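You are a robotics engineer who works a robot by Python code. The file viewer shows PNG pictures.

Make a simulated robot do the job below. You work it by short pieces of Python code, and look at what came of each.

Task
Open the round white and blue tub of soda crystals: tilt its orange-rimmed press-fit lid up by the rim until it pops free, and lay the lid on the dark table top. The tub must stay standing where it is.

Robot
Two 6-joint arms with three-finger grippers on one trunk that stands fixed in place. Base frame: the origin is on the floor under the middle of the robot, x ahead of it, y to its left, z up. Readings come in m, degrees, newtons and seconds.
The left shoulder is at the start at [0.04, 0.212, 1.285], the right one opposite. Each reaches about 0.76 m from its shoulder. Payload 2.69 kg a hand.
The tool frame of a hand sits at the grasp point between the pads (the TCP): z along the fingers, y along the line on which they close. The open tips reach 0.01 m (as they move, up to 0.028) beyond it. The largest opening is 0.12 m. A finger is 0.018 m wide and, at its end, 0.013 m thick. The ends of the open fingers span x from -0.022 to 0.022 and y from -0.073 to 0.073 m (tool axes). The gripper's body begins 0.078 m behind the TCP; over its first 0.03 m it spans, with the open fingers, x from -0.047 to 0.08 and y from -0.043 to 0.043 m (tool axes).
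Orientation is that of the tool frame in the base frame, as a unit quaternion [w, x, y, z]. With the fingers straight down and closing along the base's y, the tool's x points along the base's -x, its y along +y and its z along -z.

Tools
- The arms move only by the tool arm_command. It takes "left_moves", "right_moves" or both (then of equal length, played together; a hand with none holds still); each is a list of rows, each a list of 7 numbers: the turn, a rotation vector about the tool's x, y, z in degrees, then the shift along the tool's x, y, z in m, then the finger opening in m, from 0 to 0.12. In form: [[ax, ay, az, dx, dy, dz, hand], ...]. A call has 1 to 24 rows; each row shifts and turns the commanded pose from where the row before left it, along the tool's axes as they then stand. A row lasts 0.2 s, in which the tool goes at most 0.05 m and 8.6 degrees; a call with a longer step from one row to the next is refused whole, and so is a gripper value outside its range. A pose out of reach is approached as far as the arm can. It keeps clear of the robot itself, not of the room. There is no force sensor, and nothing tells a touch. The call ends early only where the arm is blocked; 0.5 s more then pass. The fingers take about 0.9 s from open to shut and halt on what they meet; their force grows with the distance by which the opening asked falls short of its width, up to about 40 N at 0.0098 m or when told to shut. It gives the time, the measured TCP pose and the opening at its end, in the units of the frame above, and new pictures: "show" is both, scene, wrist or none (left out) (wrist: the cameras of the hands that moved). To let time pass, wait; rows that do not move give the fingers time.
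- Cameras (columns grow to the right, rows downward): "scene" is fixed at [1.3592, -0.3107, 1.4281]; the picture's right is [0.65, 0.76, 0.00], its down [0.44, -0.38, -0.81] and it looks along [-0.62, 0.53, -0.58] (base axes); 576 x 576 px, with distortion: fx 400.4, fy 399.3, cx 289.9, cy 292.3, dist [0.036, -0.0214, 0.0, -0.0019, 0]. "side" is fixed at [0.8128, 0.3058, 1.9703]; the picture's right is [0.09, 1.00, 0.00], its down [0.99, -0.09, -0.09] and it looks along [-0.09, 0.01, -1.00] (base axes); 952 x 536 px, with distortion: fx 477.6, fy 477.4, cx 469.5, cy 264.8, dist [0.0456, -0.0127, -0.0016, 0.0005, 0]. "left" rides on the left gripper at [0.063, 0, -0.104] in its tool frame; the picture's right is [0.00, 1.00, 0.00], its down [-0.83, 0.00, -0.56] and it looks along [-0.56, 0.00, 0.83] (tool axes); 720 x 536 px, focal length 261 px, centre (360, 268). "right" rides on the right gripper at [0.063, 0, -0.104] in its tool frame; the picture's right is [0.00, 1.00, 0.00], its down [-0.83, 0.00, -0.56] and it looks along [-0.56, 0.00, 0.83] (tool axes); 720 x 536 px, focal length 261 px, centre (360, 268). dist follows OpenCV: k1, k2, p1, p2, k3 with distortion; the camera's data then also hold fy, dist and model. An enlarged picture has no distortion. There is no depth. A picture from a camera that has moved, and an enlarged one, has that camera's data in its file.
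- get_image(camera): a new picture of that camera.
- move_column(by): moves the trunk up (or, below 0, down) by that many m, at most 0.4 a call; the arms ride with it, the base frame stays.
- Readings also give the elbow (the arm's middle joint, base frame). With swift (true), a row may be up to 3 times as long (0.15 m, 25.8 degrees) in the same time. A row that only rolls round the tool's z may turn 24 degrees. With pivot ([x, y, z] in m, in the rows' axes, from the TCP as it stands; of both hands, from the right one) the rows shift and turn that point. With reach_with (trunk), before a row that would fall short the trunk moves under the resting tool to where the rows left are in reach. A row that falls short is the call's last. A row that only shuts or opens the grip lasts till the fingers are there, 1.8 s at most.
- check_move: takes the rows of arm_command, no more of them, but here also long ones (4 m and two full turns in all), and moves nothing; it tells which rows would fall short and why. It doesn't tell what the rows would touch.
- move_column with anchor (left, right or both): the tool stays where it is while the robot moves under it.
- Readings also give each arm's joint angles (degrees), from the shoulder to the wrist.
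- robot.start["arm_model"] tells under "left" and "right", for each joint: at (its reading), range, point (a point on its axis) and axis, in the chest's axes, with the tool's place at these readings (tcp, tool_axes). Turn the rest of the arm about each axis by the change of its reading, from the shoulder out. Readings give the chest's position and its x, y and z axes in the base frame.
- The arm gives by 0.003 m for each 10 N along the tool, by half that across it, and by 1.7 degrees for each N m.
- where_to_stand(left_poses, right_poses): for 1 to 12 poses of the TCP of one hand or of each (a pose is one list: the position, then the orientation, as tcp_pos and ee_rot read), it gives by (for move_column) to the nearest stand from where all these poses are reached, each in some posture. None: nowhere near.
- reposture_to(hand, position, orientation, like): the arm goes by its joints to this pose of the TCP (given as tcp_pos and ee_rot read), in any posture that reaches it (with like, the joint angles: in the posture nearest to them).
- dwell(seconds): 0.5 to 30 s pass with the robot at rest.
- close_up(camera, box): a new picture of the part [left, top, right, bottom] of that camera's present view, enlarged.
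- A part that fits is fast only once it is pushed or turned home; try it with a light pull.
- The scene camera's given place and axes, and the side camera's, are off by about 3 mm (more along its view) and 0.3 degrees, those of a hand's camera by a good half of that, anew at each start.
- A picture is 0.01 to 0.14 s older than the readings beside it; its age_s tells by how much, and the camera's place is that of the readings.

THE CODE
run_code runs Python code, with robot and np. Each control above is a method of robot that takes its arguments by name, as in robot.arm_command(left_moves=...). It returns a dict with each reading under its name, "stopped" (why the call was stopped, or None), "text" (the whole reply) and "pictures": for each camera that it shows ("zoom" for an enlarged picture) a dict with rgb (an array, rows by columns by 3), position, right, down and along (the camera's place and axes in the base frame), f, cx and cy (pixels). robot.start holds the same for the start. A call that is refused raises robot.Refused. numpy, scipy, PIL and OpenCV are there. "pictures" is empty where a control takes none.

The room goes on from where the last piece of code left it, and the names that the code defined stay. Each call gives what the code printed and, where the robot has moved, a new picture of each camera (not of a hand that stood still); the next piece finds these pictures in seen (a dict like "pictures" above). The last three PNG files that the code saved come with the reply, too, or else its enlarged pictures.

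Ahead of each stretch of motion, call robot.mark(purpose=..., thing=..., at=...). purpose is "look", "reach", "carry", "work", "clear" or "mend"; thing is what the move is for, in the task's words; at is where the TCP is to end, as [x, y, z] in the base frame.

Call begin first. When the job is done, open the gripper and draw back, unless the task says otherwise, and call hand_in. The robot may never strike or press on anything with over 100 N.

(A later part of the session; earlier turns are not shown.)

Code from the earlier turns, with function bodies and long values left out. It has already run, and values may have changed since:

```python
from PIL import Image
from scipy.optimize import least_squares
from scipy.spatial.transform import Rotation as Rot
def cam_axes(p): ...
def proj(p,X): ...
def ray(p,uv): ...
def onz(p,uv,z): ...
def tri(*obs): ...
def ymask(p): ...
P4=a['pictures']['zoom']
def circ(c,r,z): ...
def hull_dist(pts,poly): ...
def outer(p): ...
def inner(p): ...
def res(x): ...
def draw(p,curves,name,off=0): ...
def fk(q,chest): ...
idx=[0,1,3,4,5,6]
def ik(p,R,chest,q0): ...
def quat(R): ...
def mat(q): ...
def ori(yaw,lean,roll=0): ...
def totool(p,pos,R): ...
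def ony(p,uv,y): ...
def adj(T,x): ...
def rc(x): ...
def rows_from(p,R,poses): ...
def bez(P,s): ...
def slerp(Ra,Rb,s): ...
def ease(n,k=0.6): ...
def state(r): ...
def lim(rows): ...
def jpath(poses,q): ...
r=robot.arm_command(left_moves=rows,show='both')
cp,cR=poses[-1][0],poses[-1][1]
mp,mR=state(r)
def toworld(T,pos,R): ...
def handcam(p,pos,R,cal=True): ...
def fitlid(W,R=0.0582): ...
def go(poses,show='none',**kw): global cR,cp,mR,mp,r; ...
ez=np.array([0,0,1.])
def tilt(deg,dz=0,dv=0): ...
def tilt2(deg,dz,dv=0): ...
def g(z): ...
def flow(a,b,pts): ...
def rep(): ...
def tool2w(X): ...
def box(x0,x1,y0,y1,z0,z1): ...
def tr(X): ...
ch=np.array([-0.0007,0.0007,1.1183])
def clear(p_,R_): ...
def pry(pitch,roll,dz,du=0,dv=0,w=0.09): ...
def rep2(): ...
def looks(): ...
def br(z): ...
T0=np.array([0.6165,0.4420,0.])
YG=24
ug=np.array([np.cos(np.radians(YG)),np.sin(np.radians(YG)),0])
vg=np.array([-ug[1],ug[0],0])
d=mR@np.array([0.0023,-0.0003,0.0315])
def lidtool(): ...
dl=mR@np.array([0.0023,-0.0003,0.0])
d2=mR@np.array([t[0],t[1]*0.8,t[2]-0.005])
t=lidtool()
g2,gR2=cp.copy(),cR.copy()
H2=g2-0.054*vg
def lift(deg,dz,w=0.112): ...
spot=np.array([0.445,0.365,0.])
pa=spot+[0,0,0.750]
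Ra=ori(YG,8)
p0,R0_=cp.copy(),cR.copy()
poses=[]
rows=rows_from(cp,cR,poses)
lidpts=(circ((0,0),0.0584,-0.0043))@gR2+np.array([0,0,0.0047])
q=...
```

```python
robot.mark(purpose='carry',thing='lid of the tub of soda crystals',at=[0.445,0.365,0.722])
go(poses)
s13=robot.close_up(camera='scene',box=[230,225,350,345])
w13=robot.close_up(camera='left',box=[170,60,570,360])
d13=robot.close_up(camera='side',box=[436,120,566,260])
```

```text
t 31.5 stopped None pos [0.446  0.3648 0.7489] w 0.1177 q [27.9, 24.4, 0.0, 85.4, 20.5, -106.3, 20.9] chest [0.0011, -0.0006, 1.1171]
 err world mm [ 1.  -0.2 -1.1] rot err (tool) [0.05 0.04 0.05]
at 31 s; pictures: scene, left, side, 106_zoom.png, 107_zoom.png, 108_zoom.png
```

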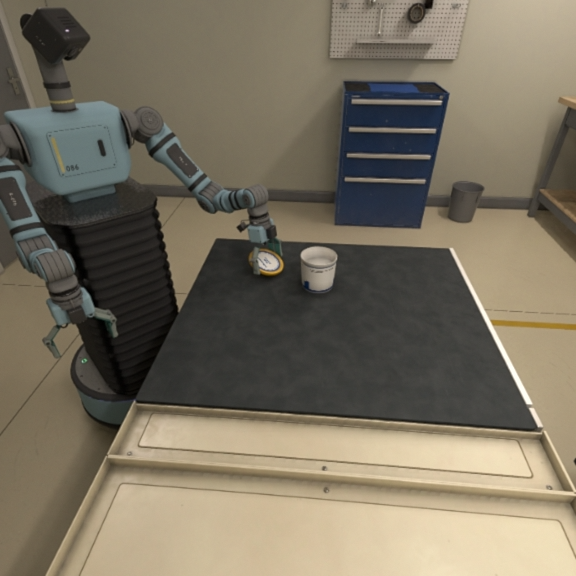

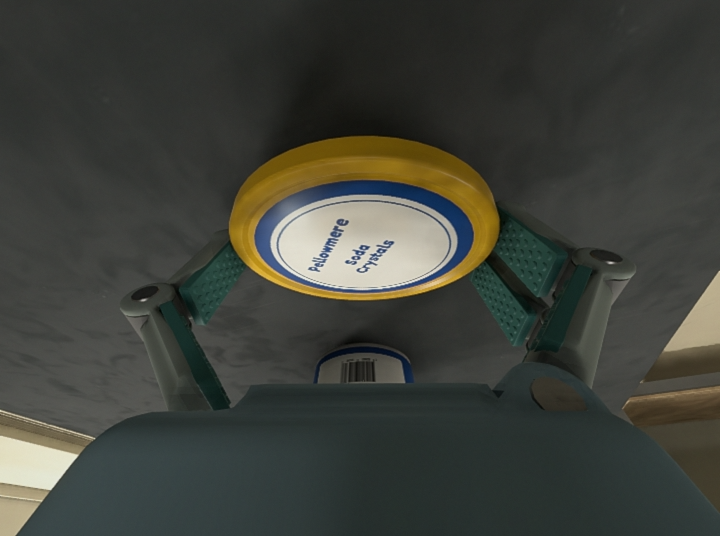

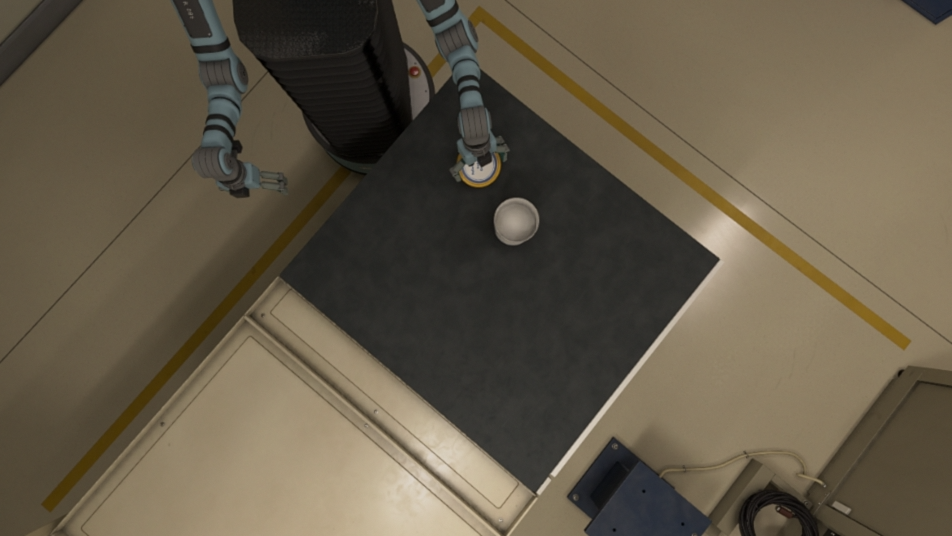

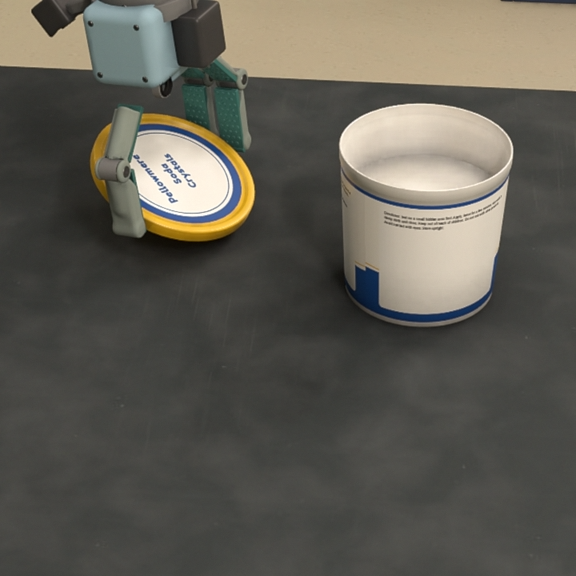

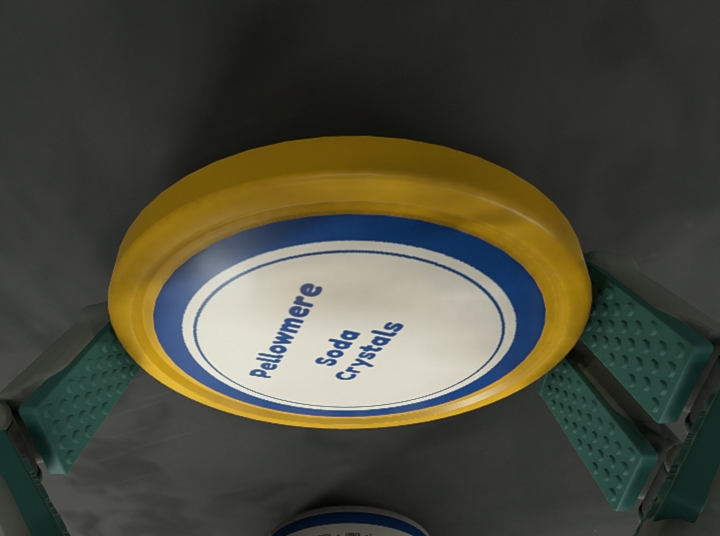

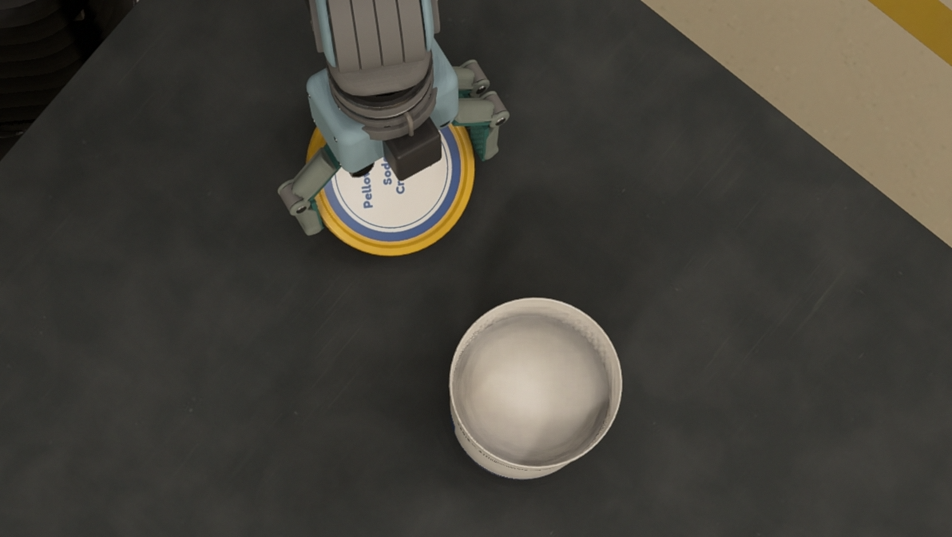

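```python
robot.mark(purpose='carry',thing='lid of the tub of soda crystals',at=[0.442,0.364,0.722])
go([(spot+[0,0,0.743],ori(YG,6),0.112),(spot-0.001*ug+[0,0,0.737],ori(YG,3.5),0.112),(spot-0.002*ug+[0,0,0.732],ori(YG,1.5),0.112),(spot-0.003*ug+[0,0,0.728],ori(YG,0),0.112)])
def fit6(W):
    o=outer(W);o=o[hull_dist(o,o)>-2];i=inner(W);R=0.0582
    def model(x,r_,z_): return x[:3]+circ((0,0),r_,z_)@Rot.from_rotvec(x[3]*vg+x[4]*ug).as_matrix().T
    def res(x):
        poly=proj(W,np.r_[model(x,R,-0.0043),model(x,R,0.0028),model(x,R-0.0015,0.0043)])
        return np.r_[hull_dist(o[::3]+0.5,poly),hull_dist(i[::3]+0.5,proj(W,model(x,0.0492,0.0032)))]
    f=least_squares(res,np.r_[mp-0.005*ez,0.1,0],loss='soft_l1',x_scale=[.001]*3+[.01]*2)
    low=model(f.x,R,-0.0043)[:,2]
    print('lid mid',f.x[:3].round(4),'tilt',np.degrees(f.x[3:]).round(1),'low/high edge',low.min().round(4),low.max().round(4),'tool',(mR.T@(f.x[:3]-mp)).round(4),np.abs(f.fun).mean().round(2))
    return f.x
w14=robot.close_up(camera='left',box=[170,60,570,360])
x6=fit6(handcam(w14['pictures']['zoom'],mp,mR))
s14=robot.close_up(camera='scene',box=[235,230,300,295])
```

```text
t 32.7 stopped None pos [0.4439 0.3648 0.7282] w 0.1177 q [32.4, 22.8, 0.0, 73.2, 19.8, -106.4, 17.2] chest [0.0008, -0.0007, 1.1171]
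 err world mm [1.6 1.  0.2] rot err (tool) [ 0.07 -0.34  0.1 ]
lid mid [0.4437 0.3645 0.7238] tilt [12.1  0.4] low/high edge 0.7074 0.7318 tool [ 0.0003 -0.0002  0.0044] 0.62
at 33 s; pictures: scene, left, side, 111_zoom.png, 112_zoom.png
```

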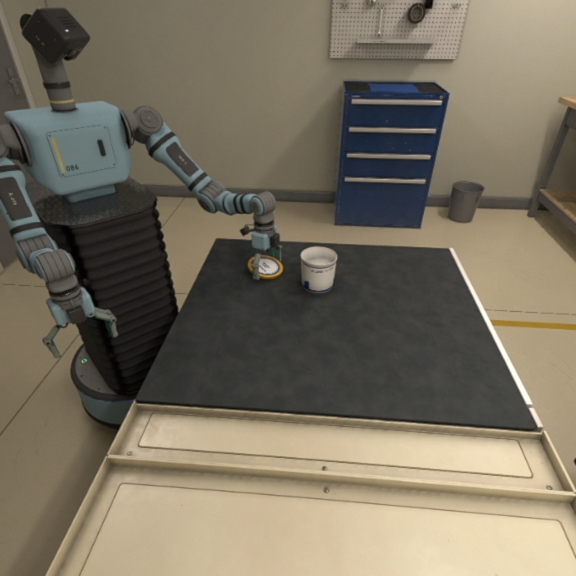

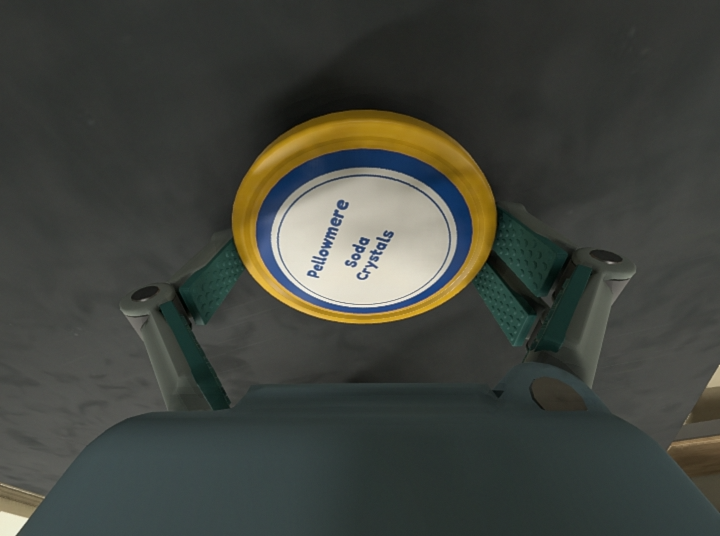

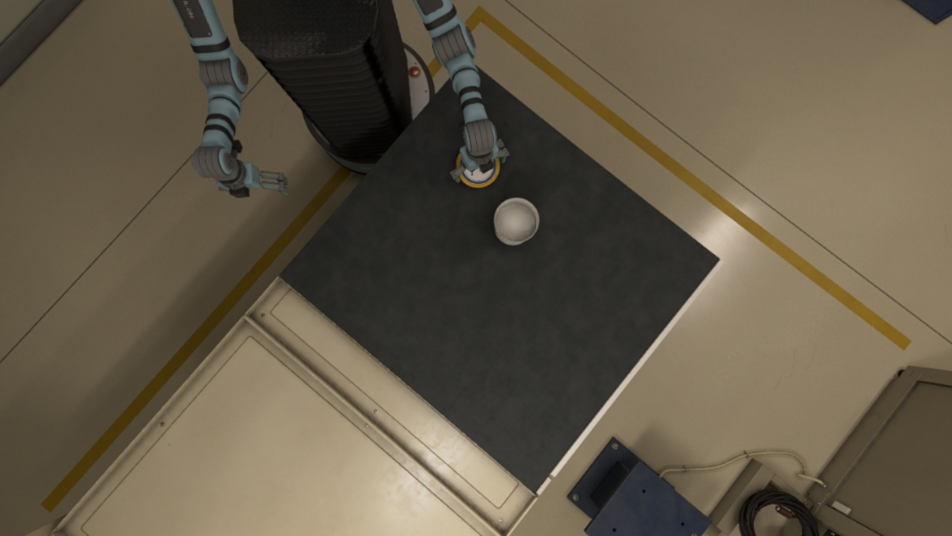

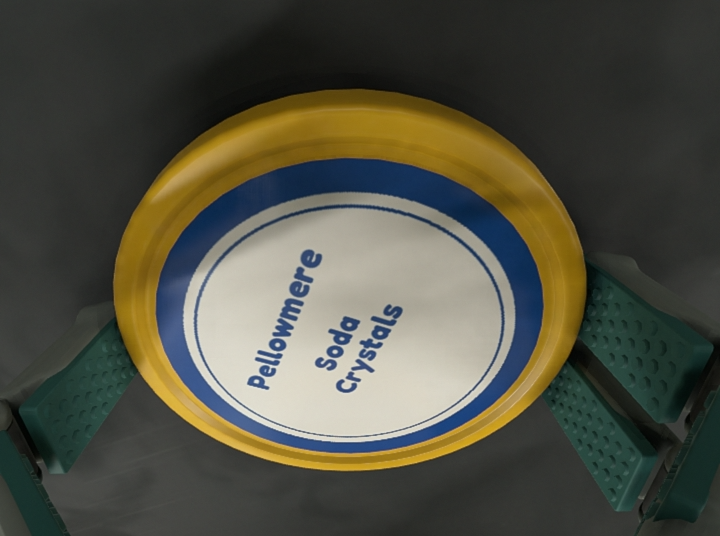

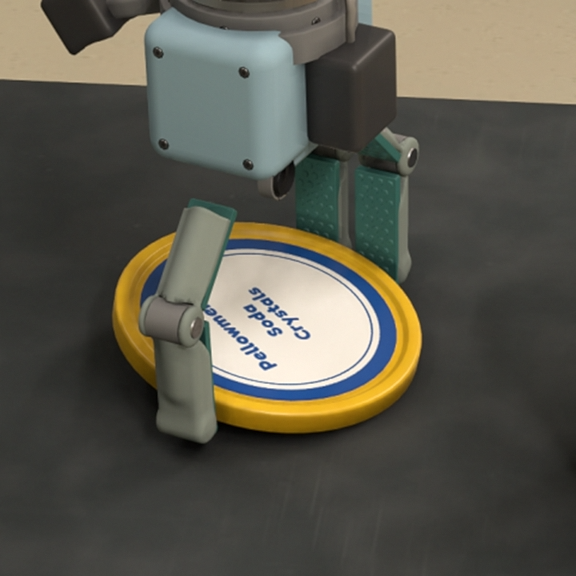

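```python
p0=cp.copy()
robot.mark(purpose='carry',thing='lid of the tub of soda crystals',at=[float(c_) for c_ in (mp-0.0075*ez-0.0015*ug).round(3)])
go([(p0-0.004*ez-0.001*ug,cR,0.112),(p0-0.0075*ez-0.0015*ug,cR,0.112)])
w15=robot.close_up(camera='left',box=[170,60,570,360])
x6=fit6(handcam(w15['pictures']['zoom'],mp,mR))
assert abs(np.degrees(x6[3]))<7
robot.mark(purpose='clear',thing='lid of the tub of soda crystals',at=[float(c_) for c_ in mp.round(3)])
go([(cp,cR,0.12)])
w16=robot.close_up(camera='left',box=[170,60,570,360])
x6=fit6(handcam(w16['pictures']['zoom'],mp,mR))
s16=robot.close_up(camera='scene',box=[235,230,300,295])
p0=cp.copy();pend=np.array([0.415,0.352,0.83])
ret=[(bez([p0,p0+0.05*ez,pend+[0.012,0.005,-0.02],pend],s),slerp(cR,ori(YG,18),np.interp(s,[0,0.2,1],[0,0,1])),0.12) for s in ease(7,0.7)]
print(lim(rows_from(cp,cR,ret)),robot.check_move(left_moves=rows_from(cp,cR,ret))['text'])
```

```text
t 33.6 stopped None pos [0.4427 0.3628 0.7212] w 0.1177 q [32.3, 22.6, 0.0, 72.0, 19.7, -105.3, 16.9] chest [-0.0004, -0.0007, 1.1181]
 err world mm [ 1.8 -0.4  0.7] rot err (tool) [ 0.02 -0.11 -0.01]
lid mid [0.4425 0.3625 0.717 ] tilt [6.1 0.6] low/high edge 0.7065 0.7189 tool [ 0.0003 -0.0002  0.0042] 0.72
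t 33.9 stopped None pos [0.442  0.3618 0.7205] w 0.1197 q [32.2, 22.4, 0.0, 71.9, 19.5, -105.2, 16.9] chest [0.0001, -0.0002, 1.118]
 err world mm [ 1.1 -1.4  0. ] rot err (tool) [ 0.    0.   -0.01]
lid mid [0.4411 0.3614 0.7124] tilt [0.3 0.2] low/high edge 0.7077 0.7084 tool [0.001  0.     0.0081] 2.04
(np.float64(4.32), np.float64(0.0233)) left hand would fall short: row 4, 5 (row 4: joint 5 at its end (1 is at the shoulder); short by 0.013 m and 2.0 degrees; the last pose is in reach with the trunk moved by 0.05 m; with reach_with the robot looks for a place from which the rows are in reach)
at 34 s; pictures: scene, left, side, 115_zoom.png, 117_zoom.png, 118_zoom.png
```

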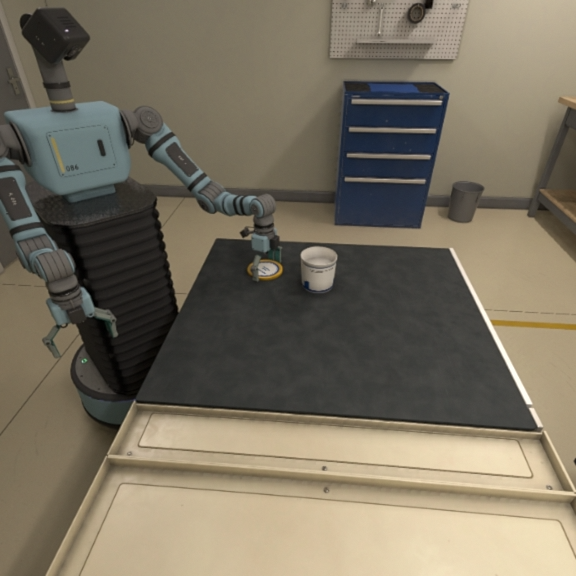

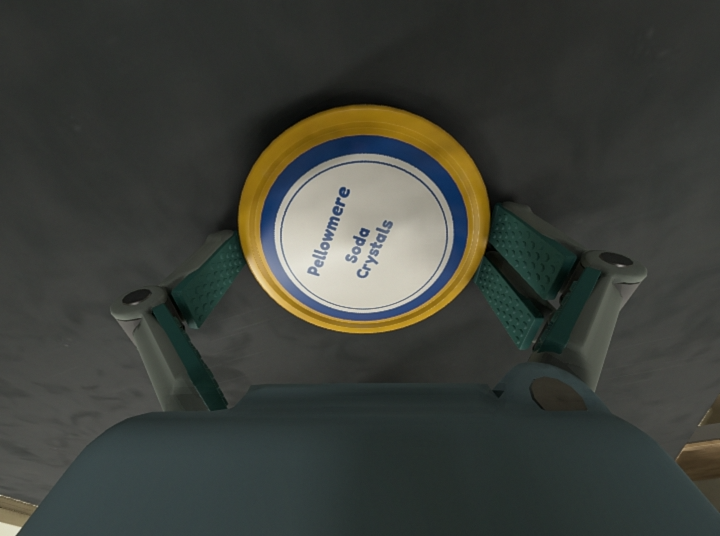

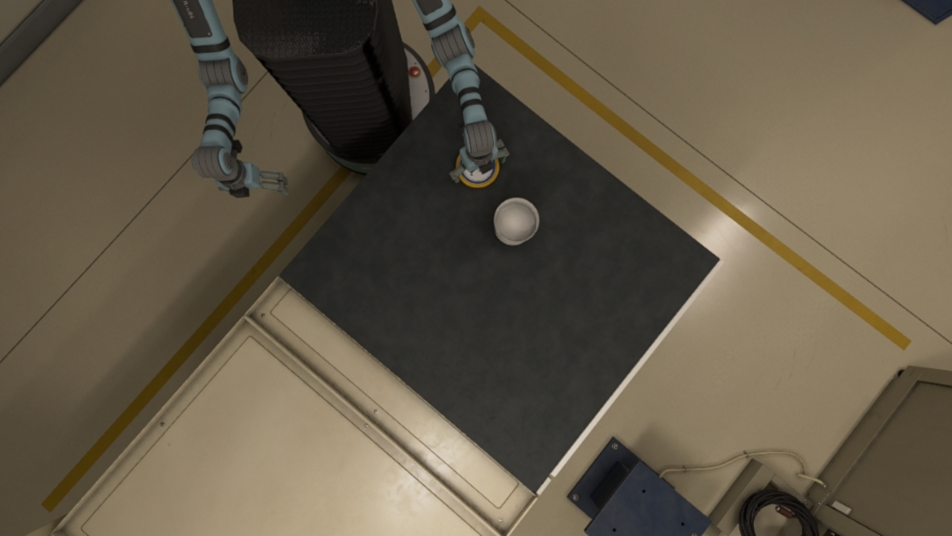

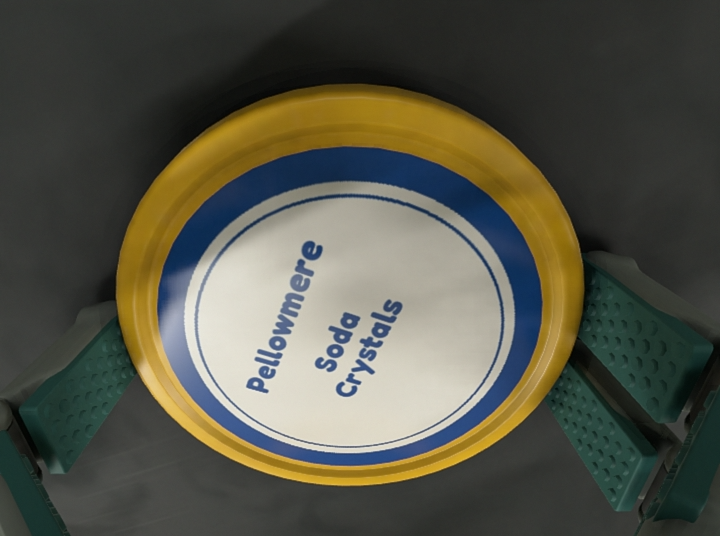

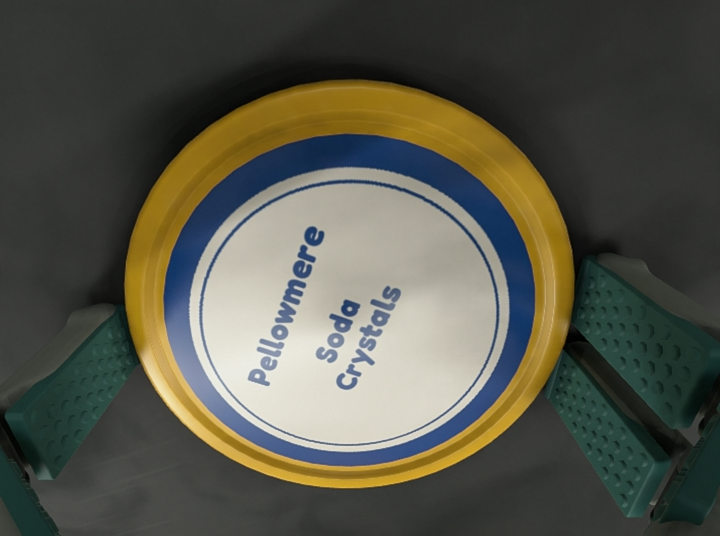

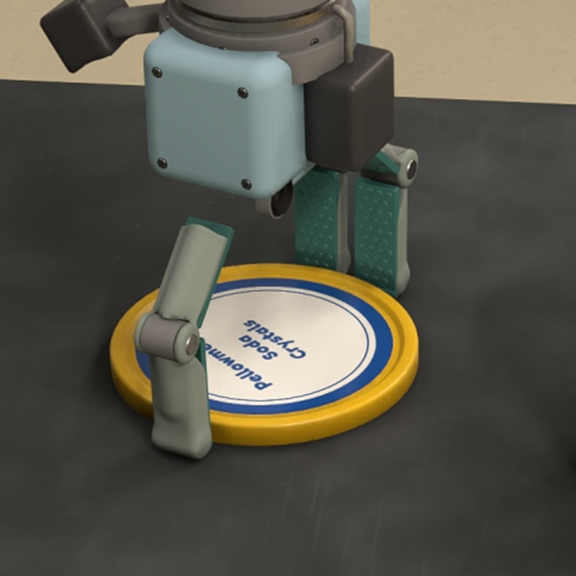

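```python
pend=np.array([0.425,0.356,0.835])
ret=[(bez([p0,p0+0.05*ez,pend+[0.008,0.003,-0.025],pend],s),slerp(cR,ori(YG,28),np.interp(s,[0,0.1,1],[0,0.02,1])),0.12) for s in ease(7,0.6)]
rows=rows_from(cp,cR,ret);ck=robot.check_move(left_moves=rows)['text'];print(lim(rows),ck)
assert 'every row' in ck
robot.mark(purpose='clear',thing='lid of the tub of soda crystals',at=[float(c_) for c_ in pend])
go(ret)
f1=robot.close_up(camera='scene',box=[235,200,350,315])
f2=robot.close_up(camera='side',box=[436,130,566,260])
f3=robot.close_up(camera='scene',box=[295,240,345,300])
Image.fromarray(f1['pictures']['zoom']['rgb'].astype(np.uint8)).save('a.png')
Image.fromarray(f2['pictures']['zoom']['rgb'].astype(np.uint8)).save('b.png')
Image.fromarray(np.hstack([P4['rgb'].astype(np.uint8),f3['pictures']['zoom']['rgb'].astype(np.uint8)])).save('c.png')
```

```text
(np.float64(5.64), np.float64(0.0225)) every row is in reach
t 35.8 stopped None pos [0.4262 0.3549 0.8344] w 0.1197 q [18.1, 30.1, 0.0, 119.0, 20.0, -109.9, 32.7] chest [0.0006, 0.0, 1.1174]
 err world mm [ 1.2 -1.1 -0.6] rot err (tool) [-0.15  0.06 -0.23]
at 36 s; pictures: scene, left, side, a.png, b.png, c.png
```

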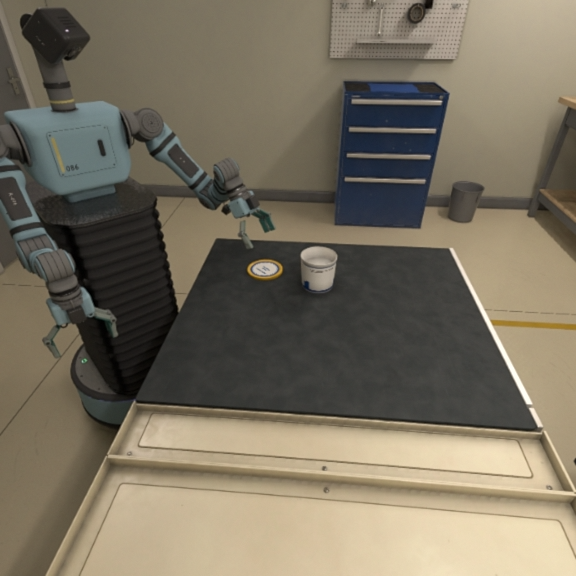

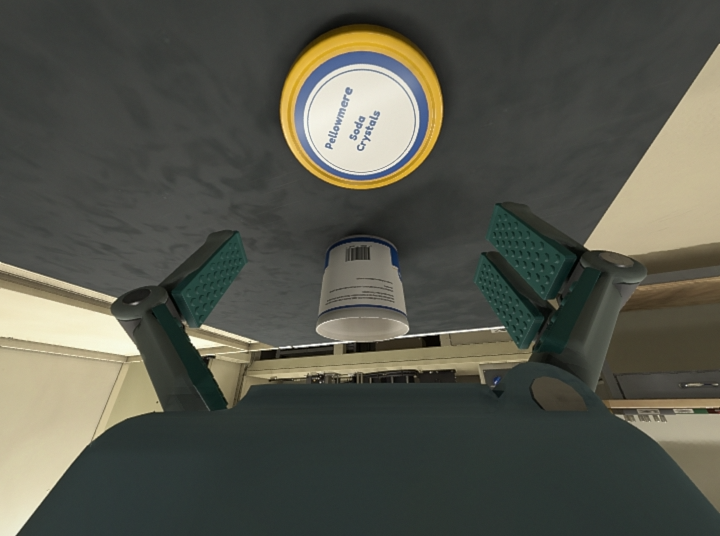

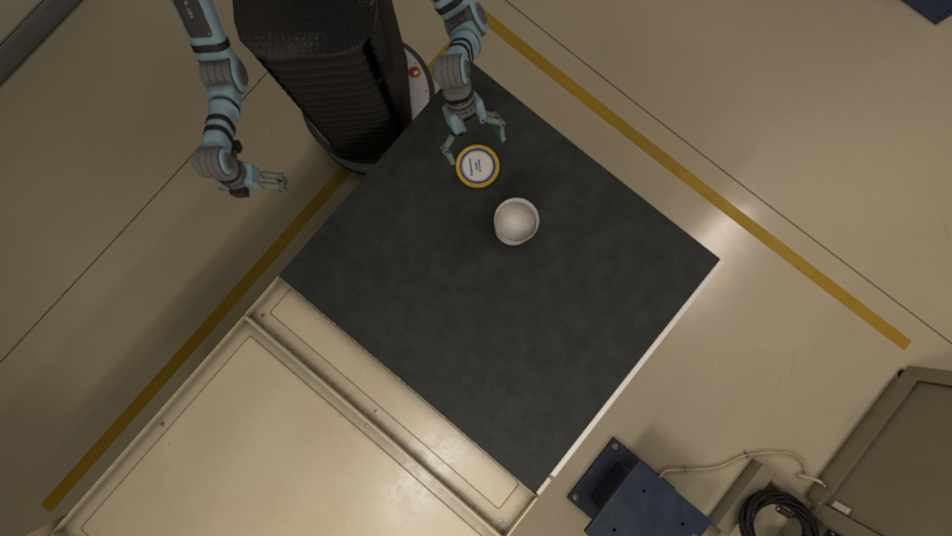

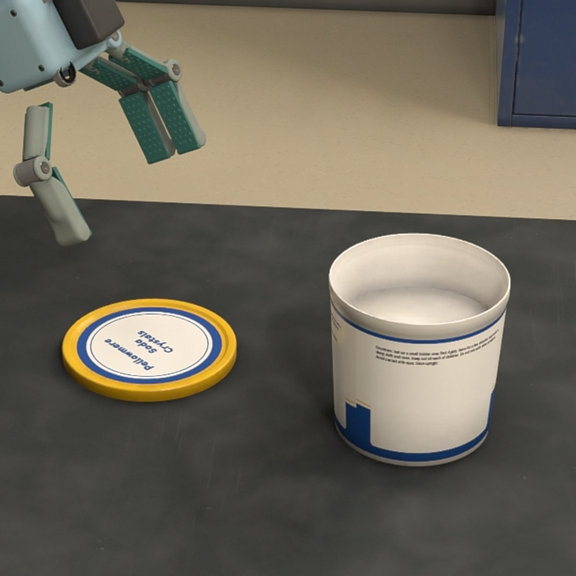

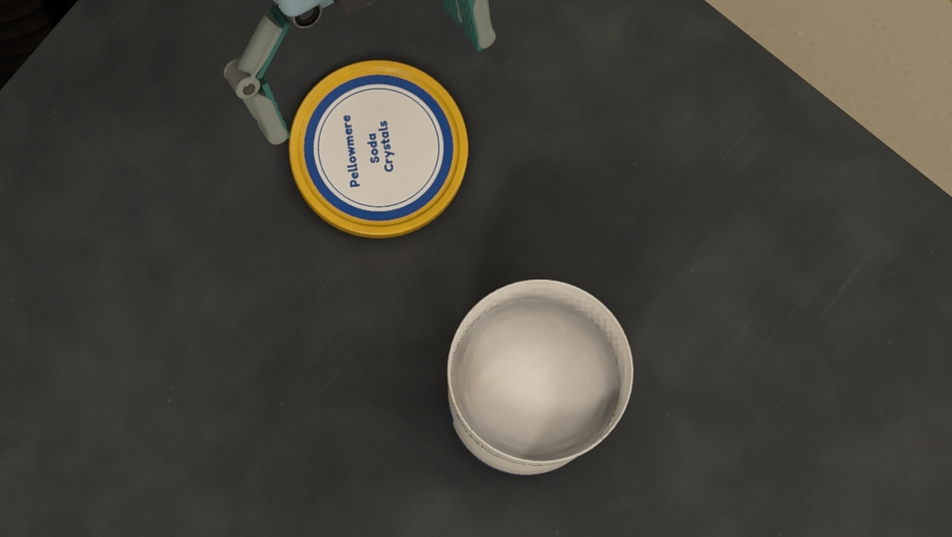

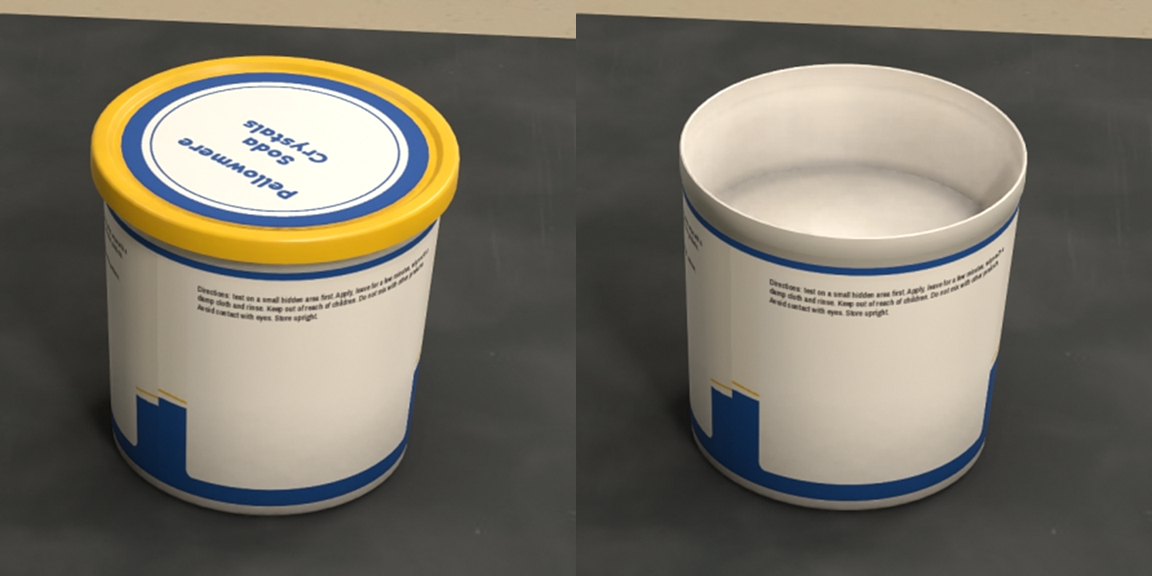

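Request:
hand_in()

```text
Handed in.
```

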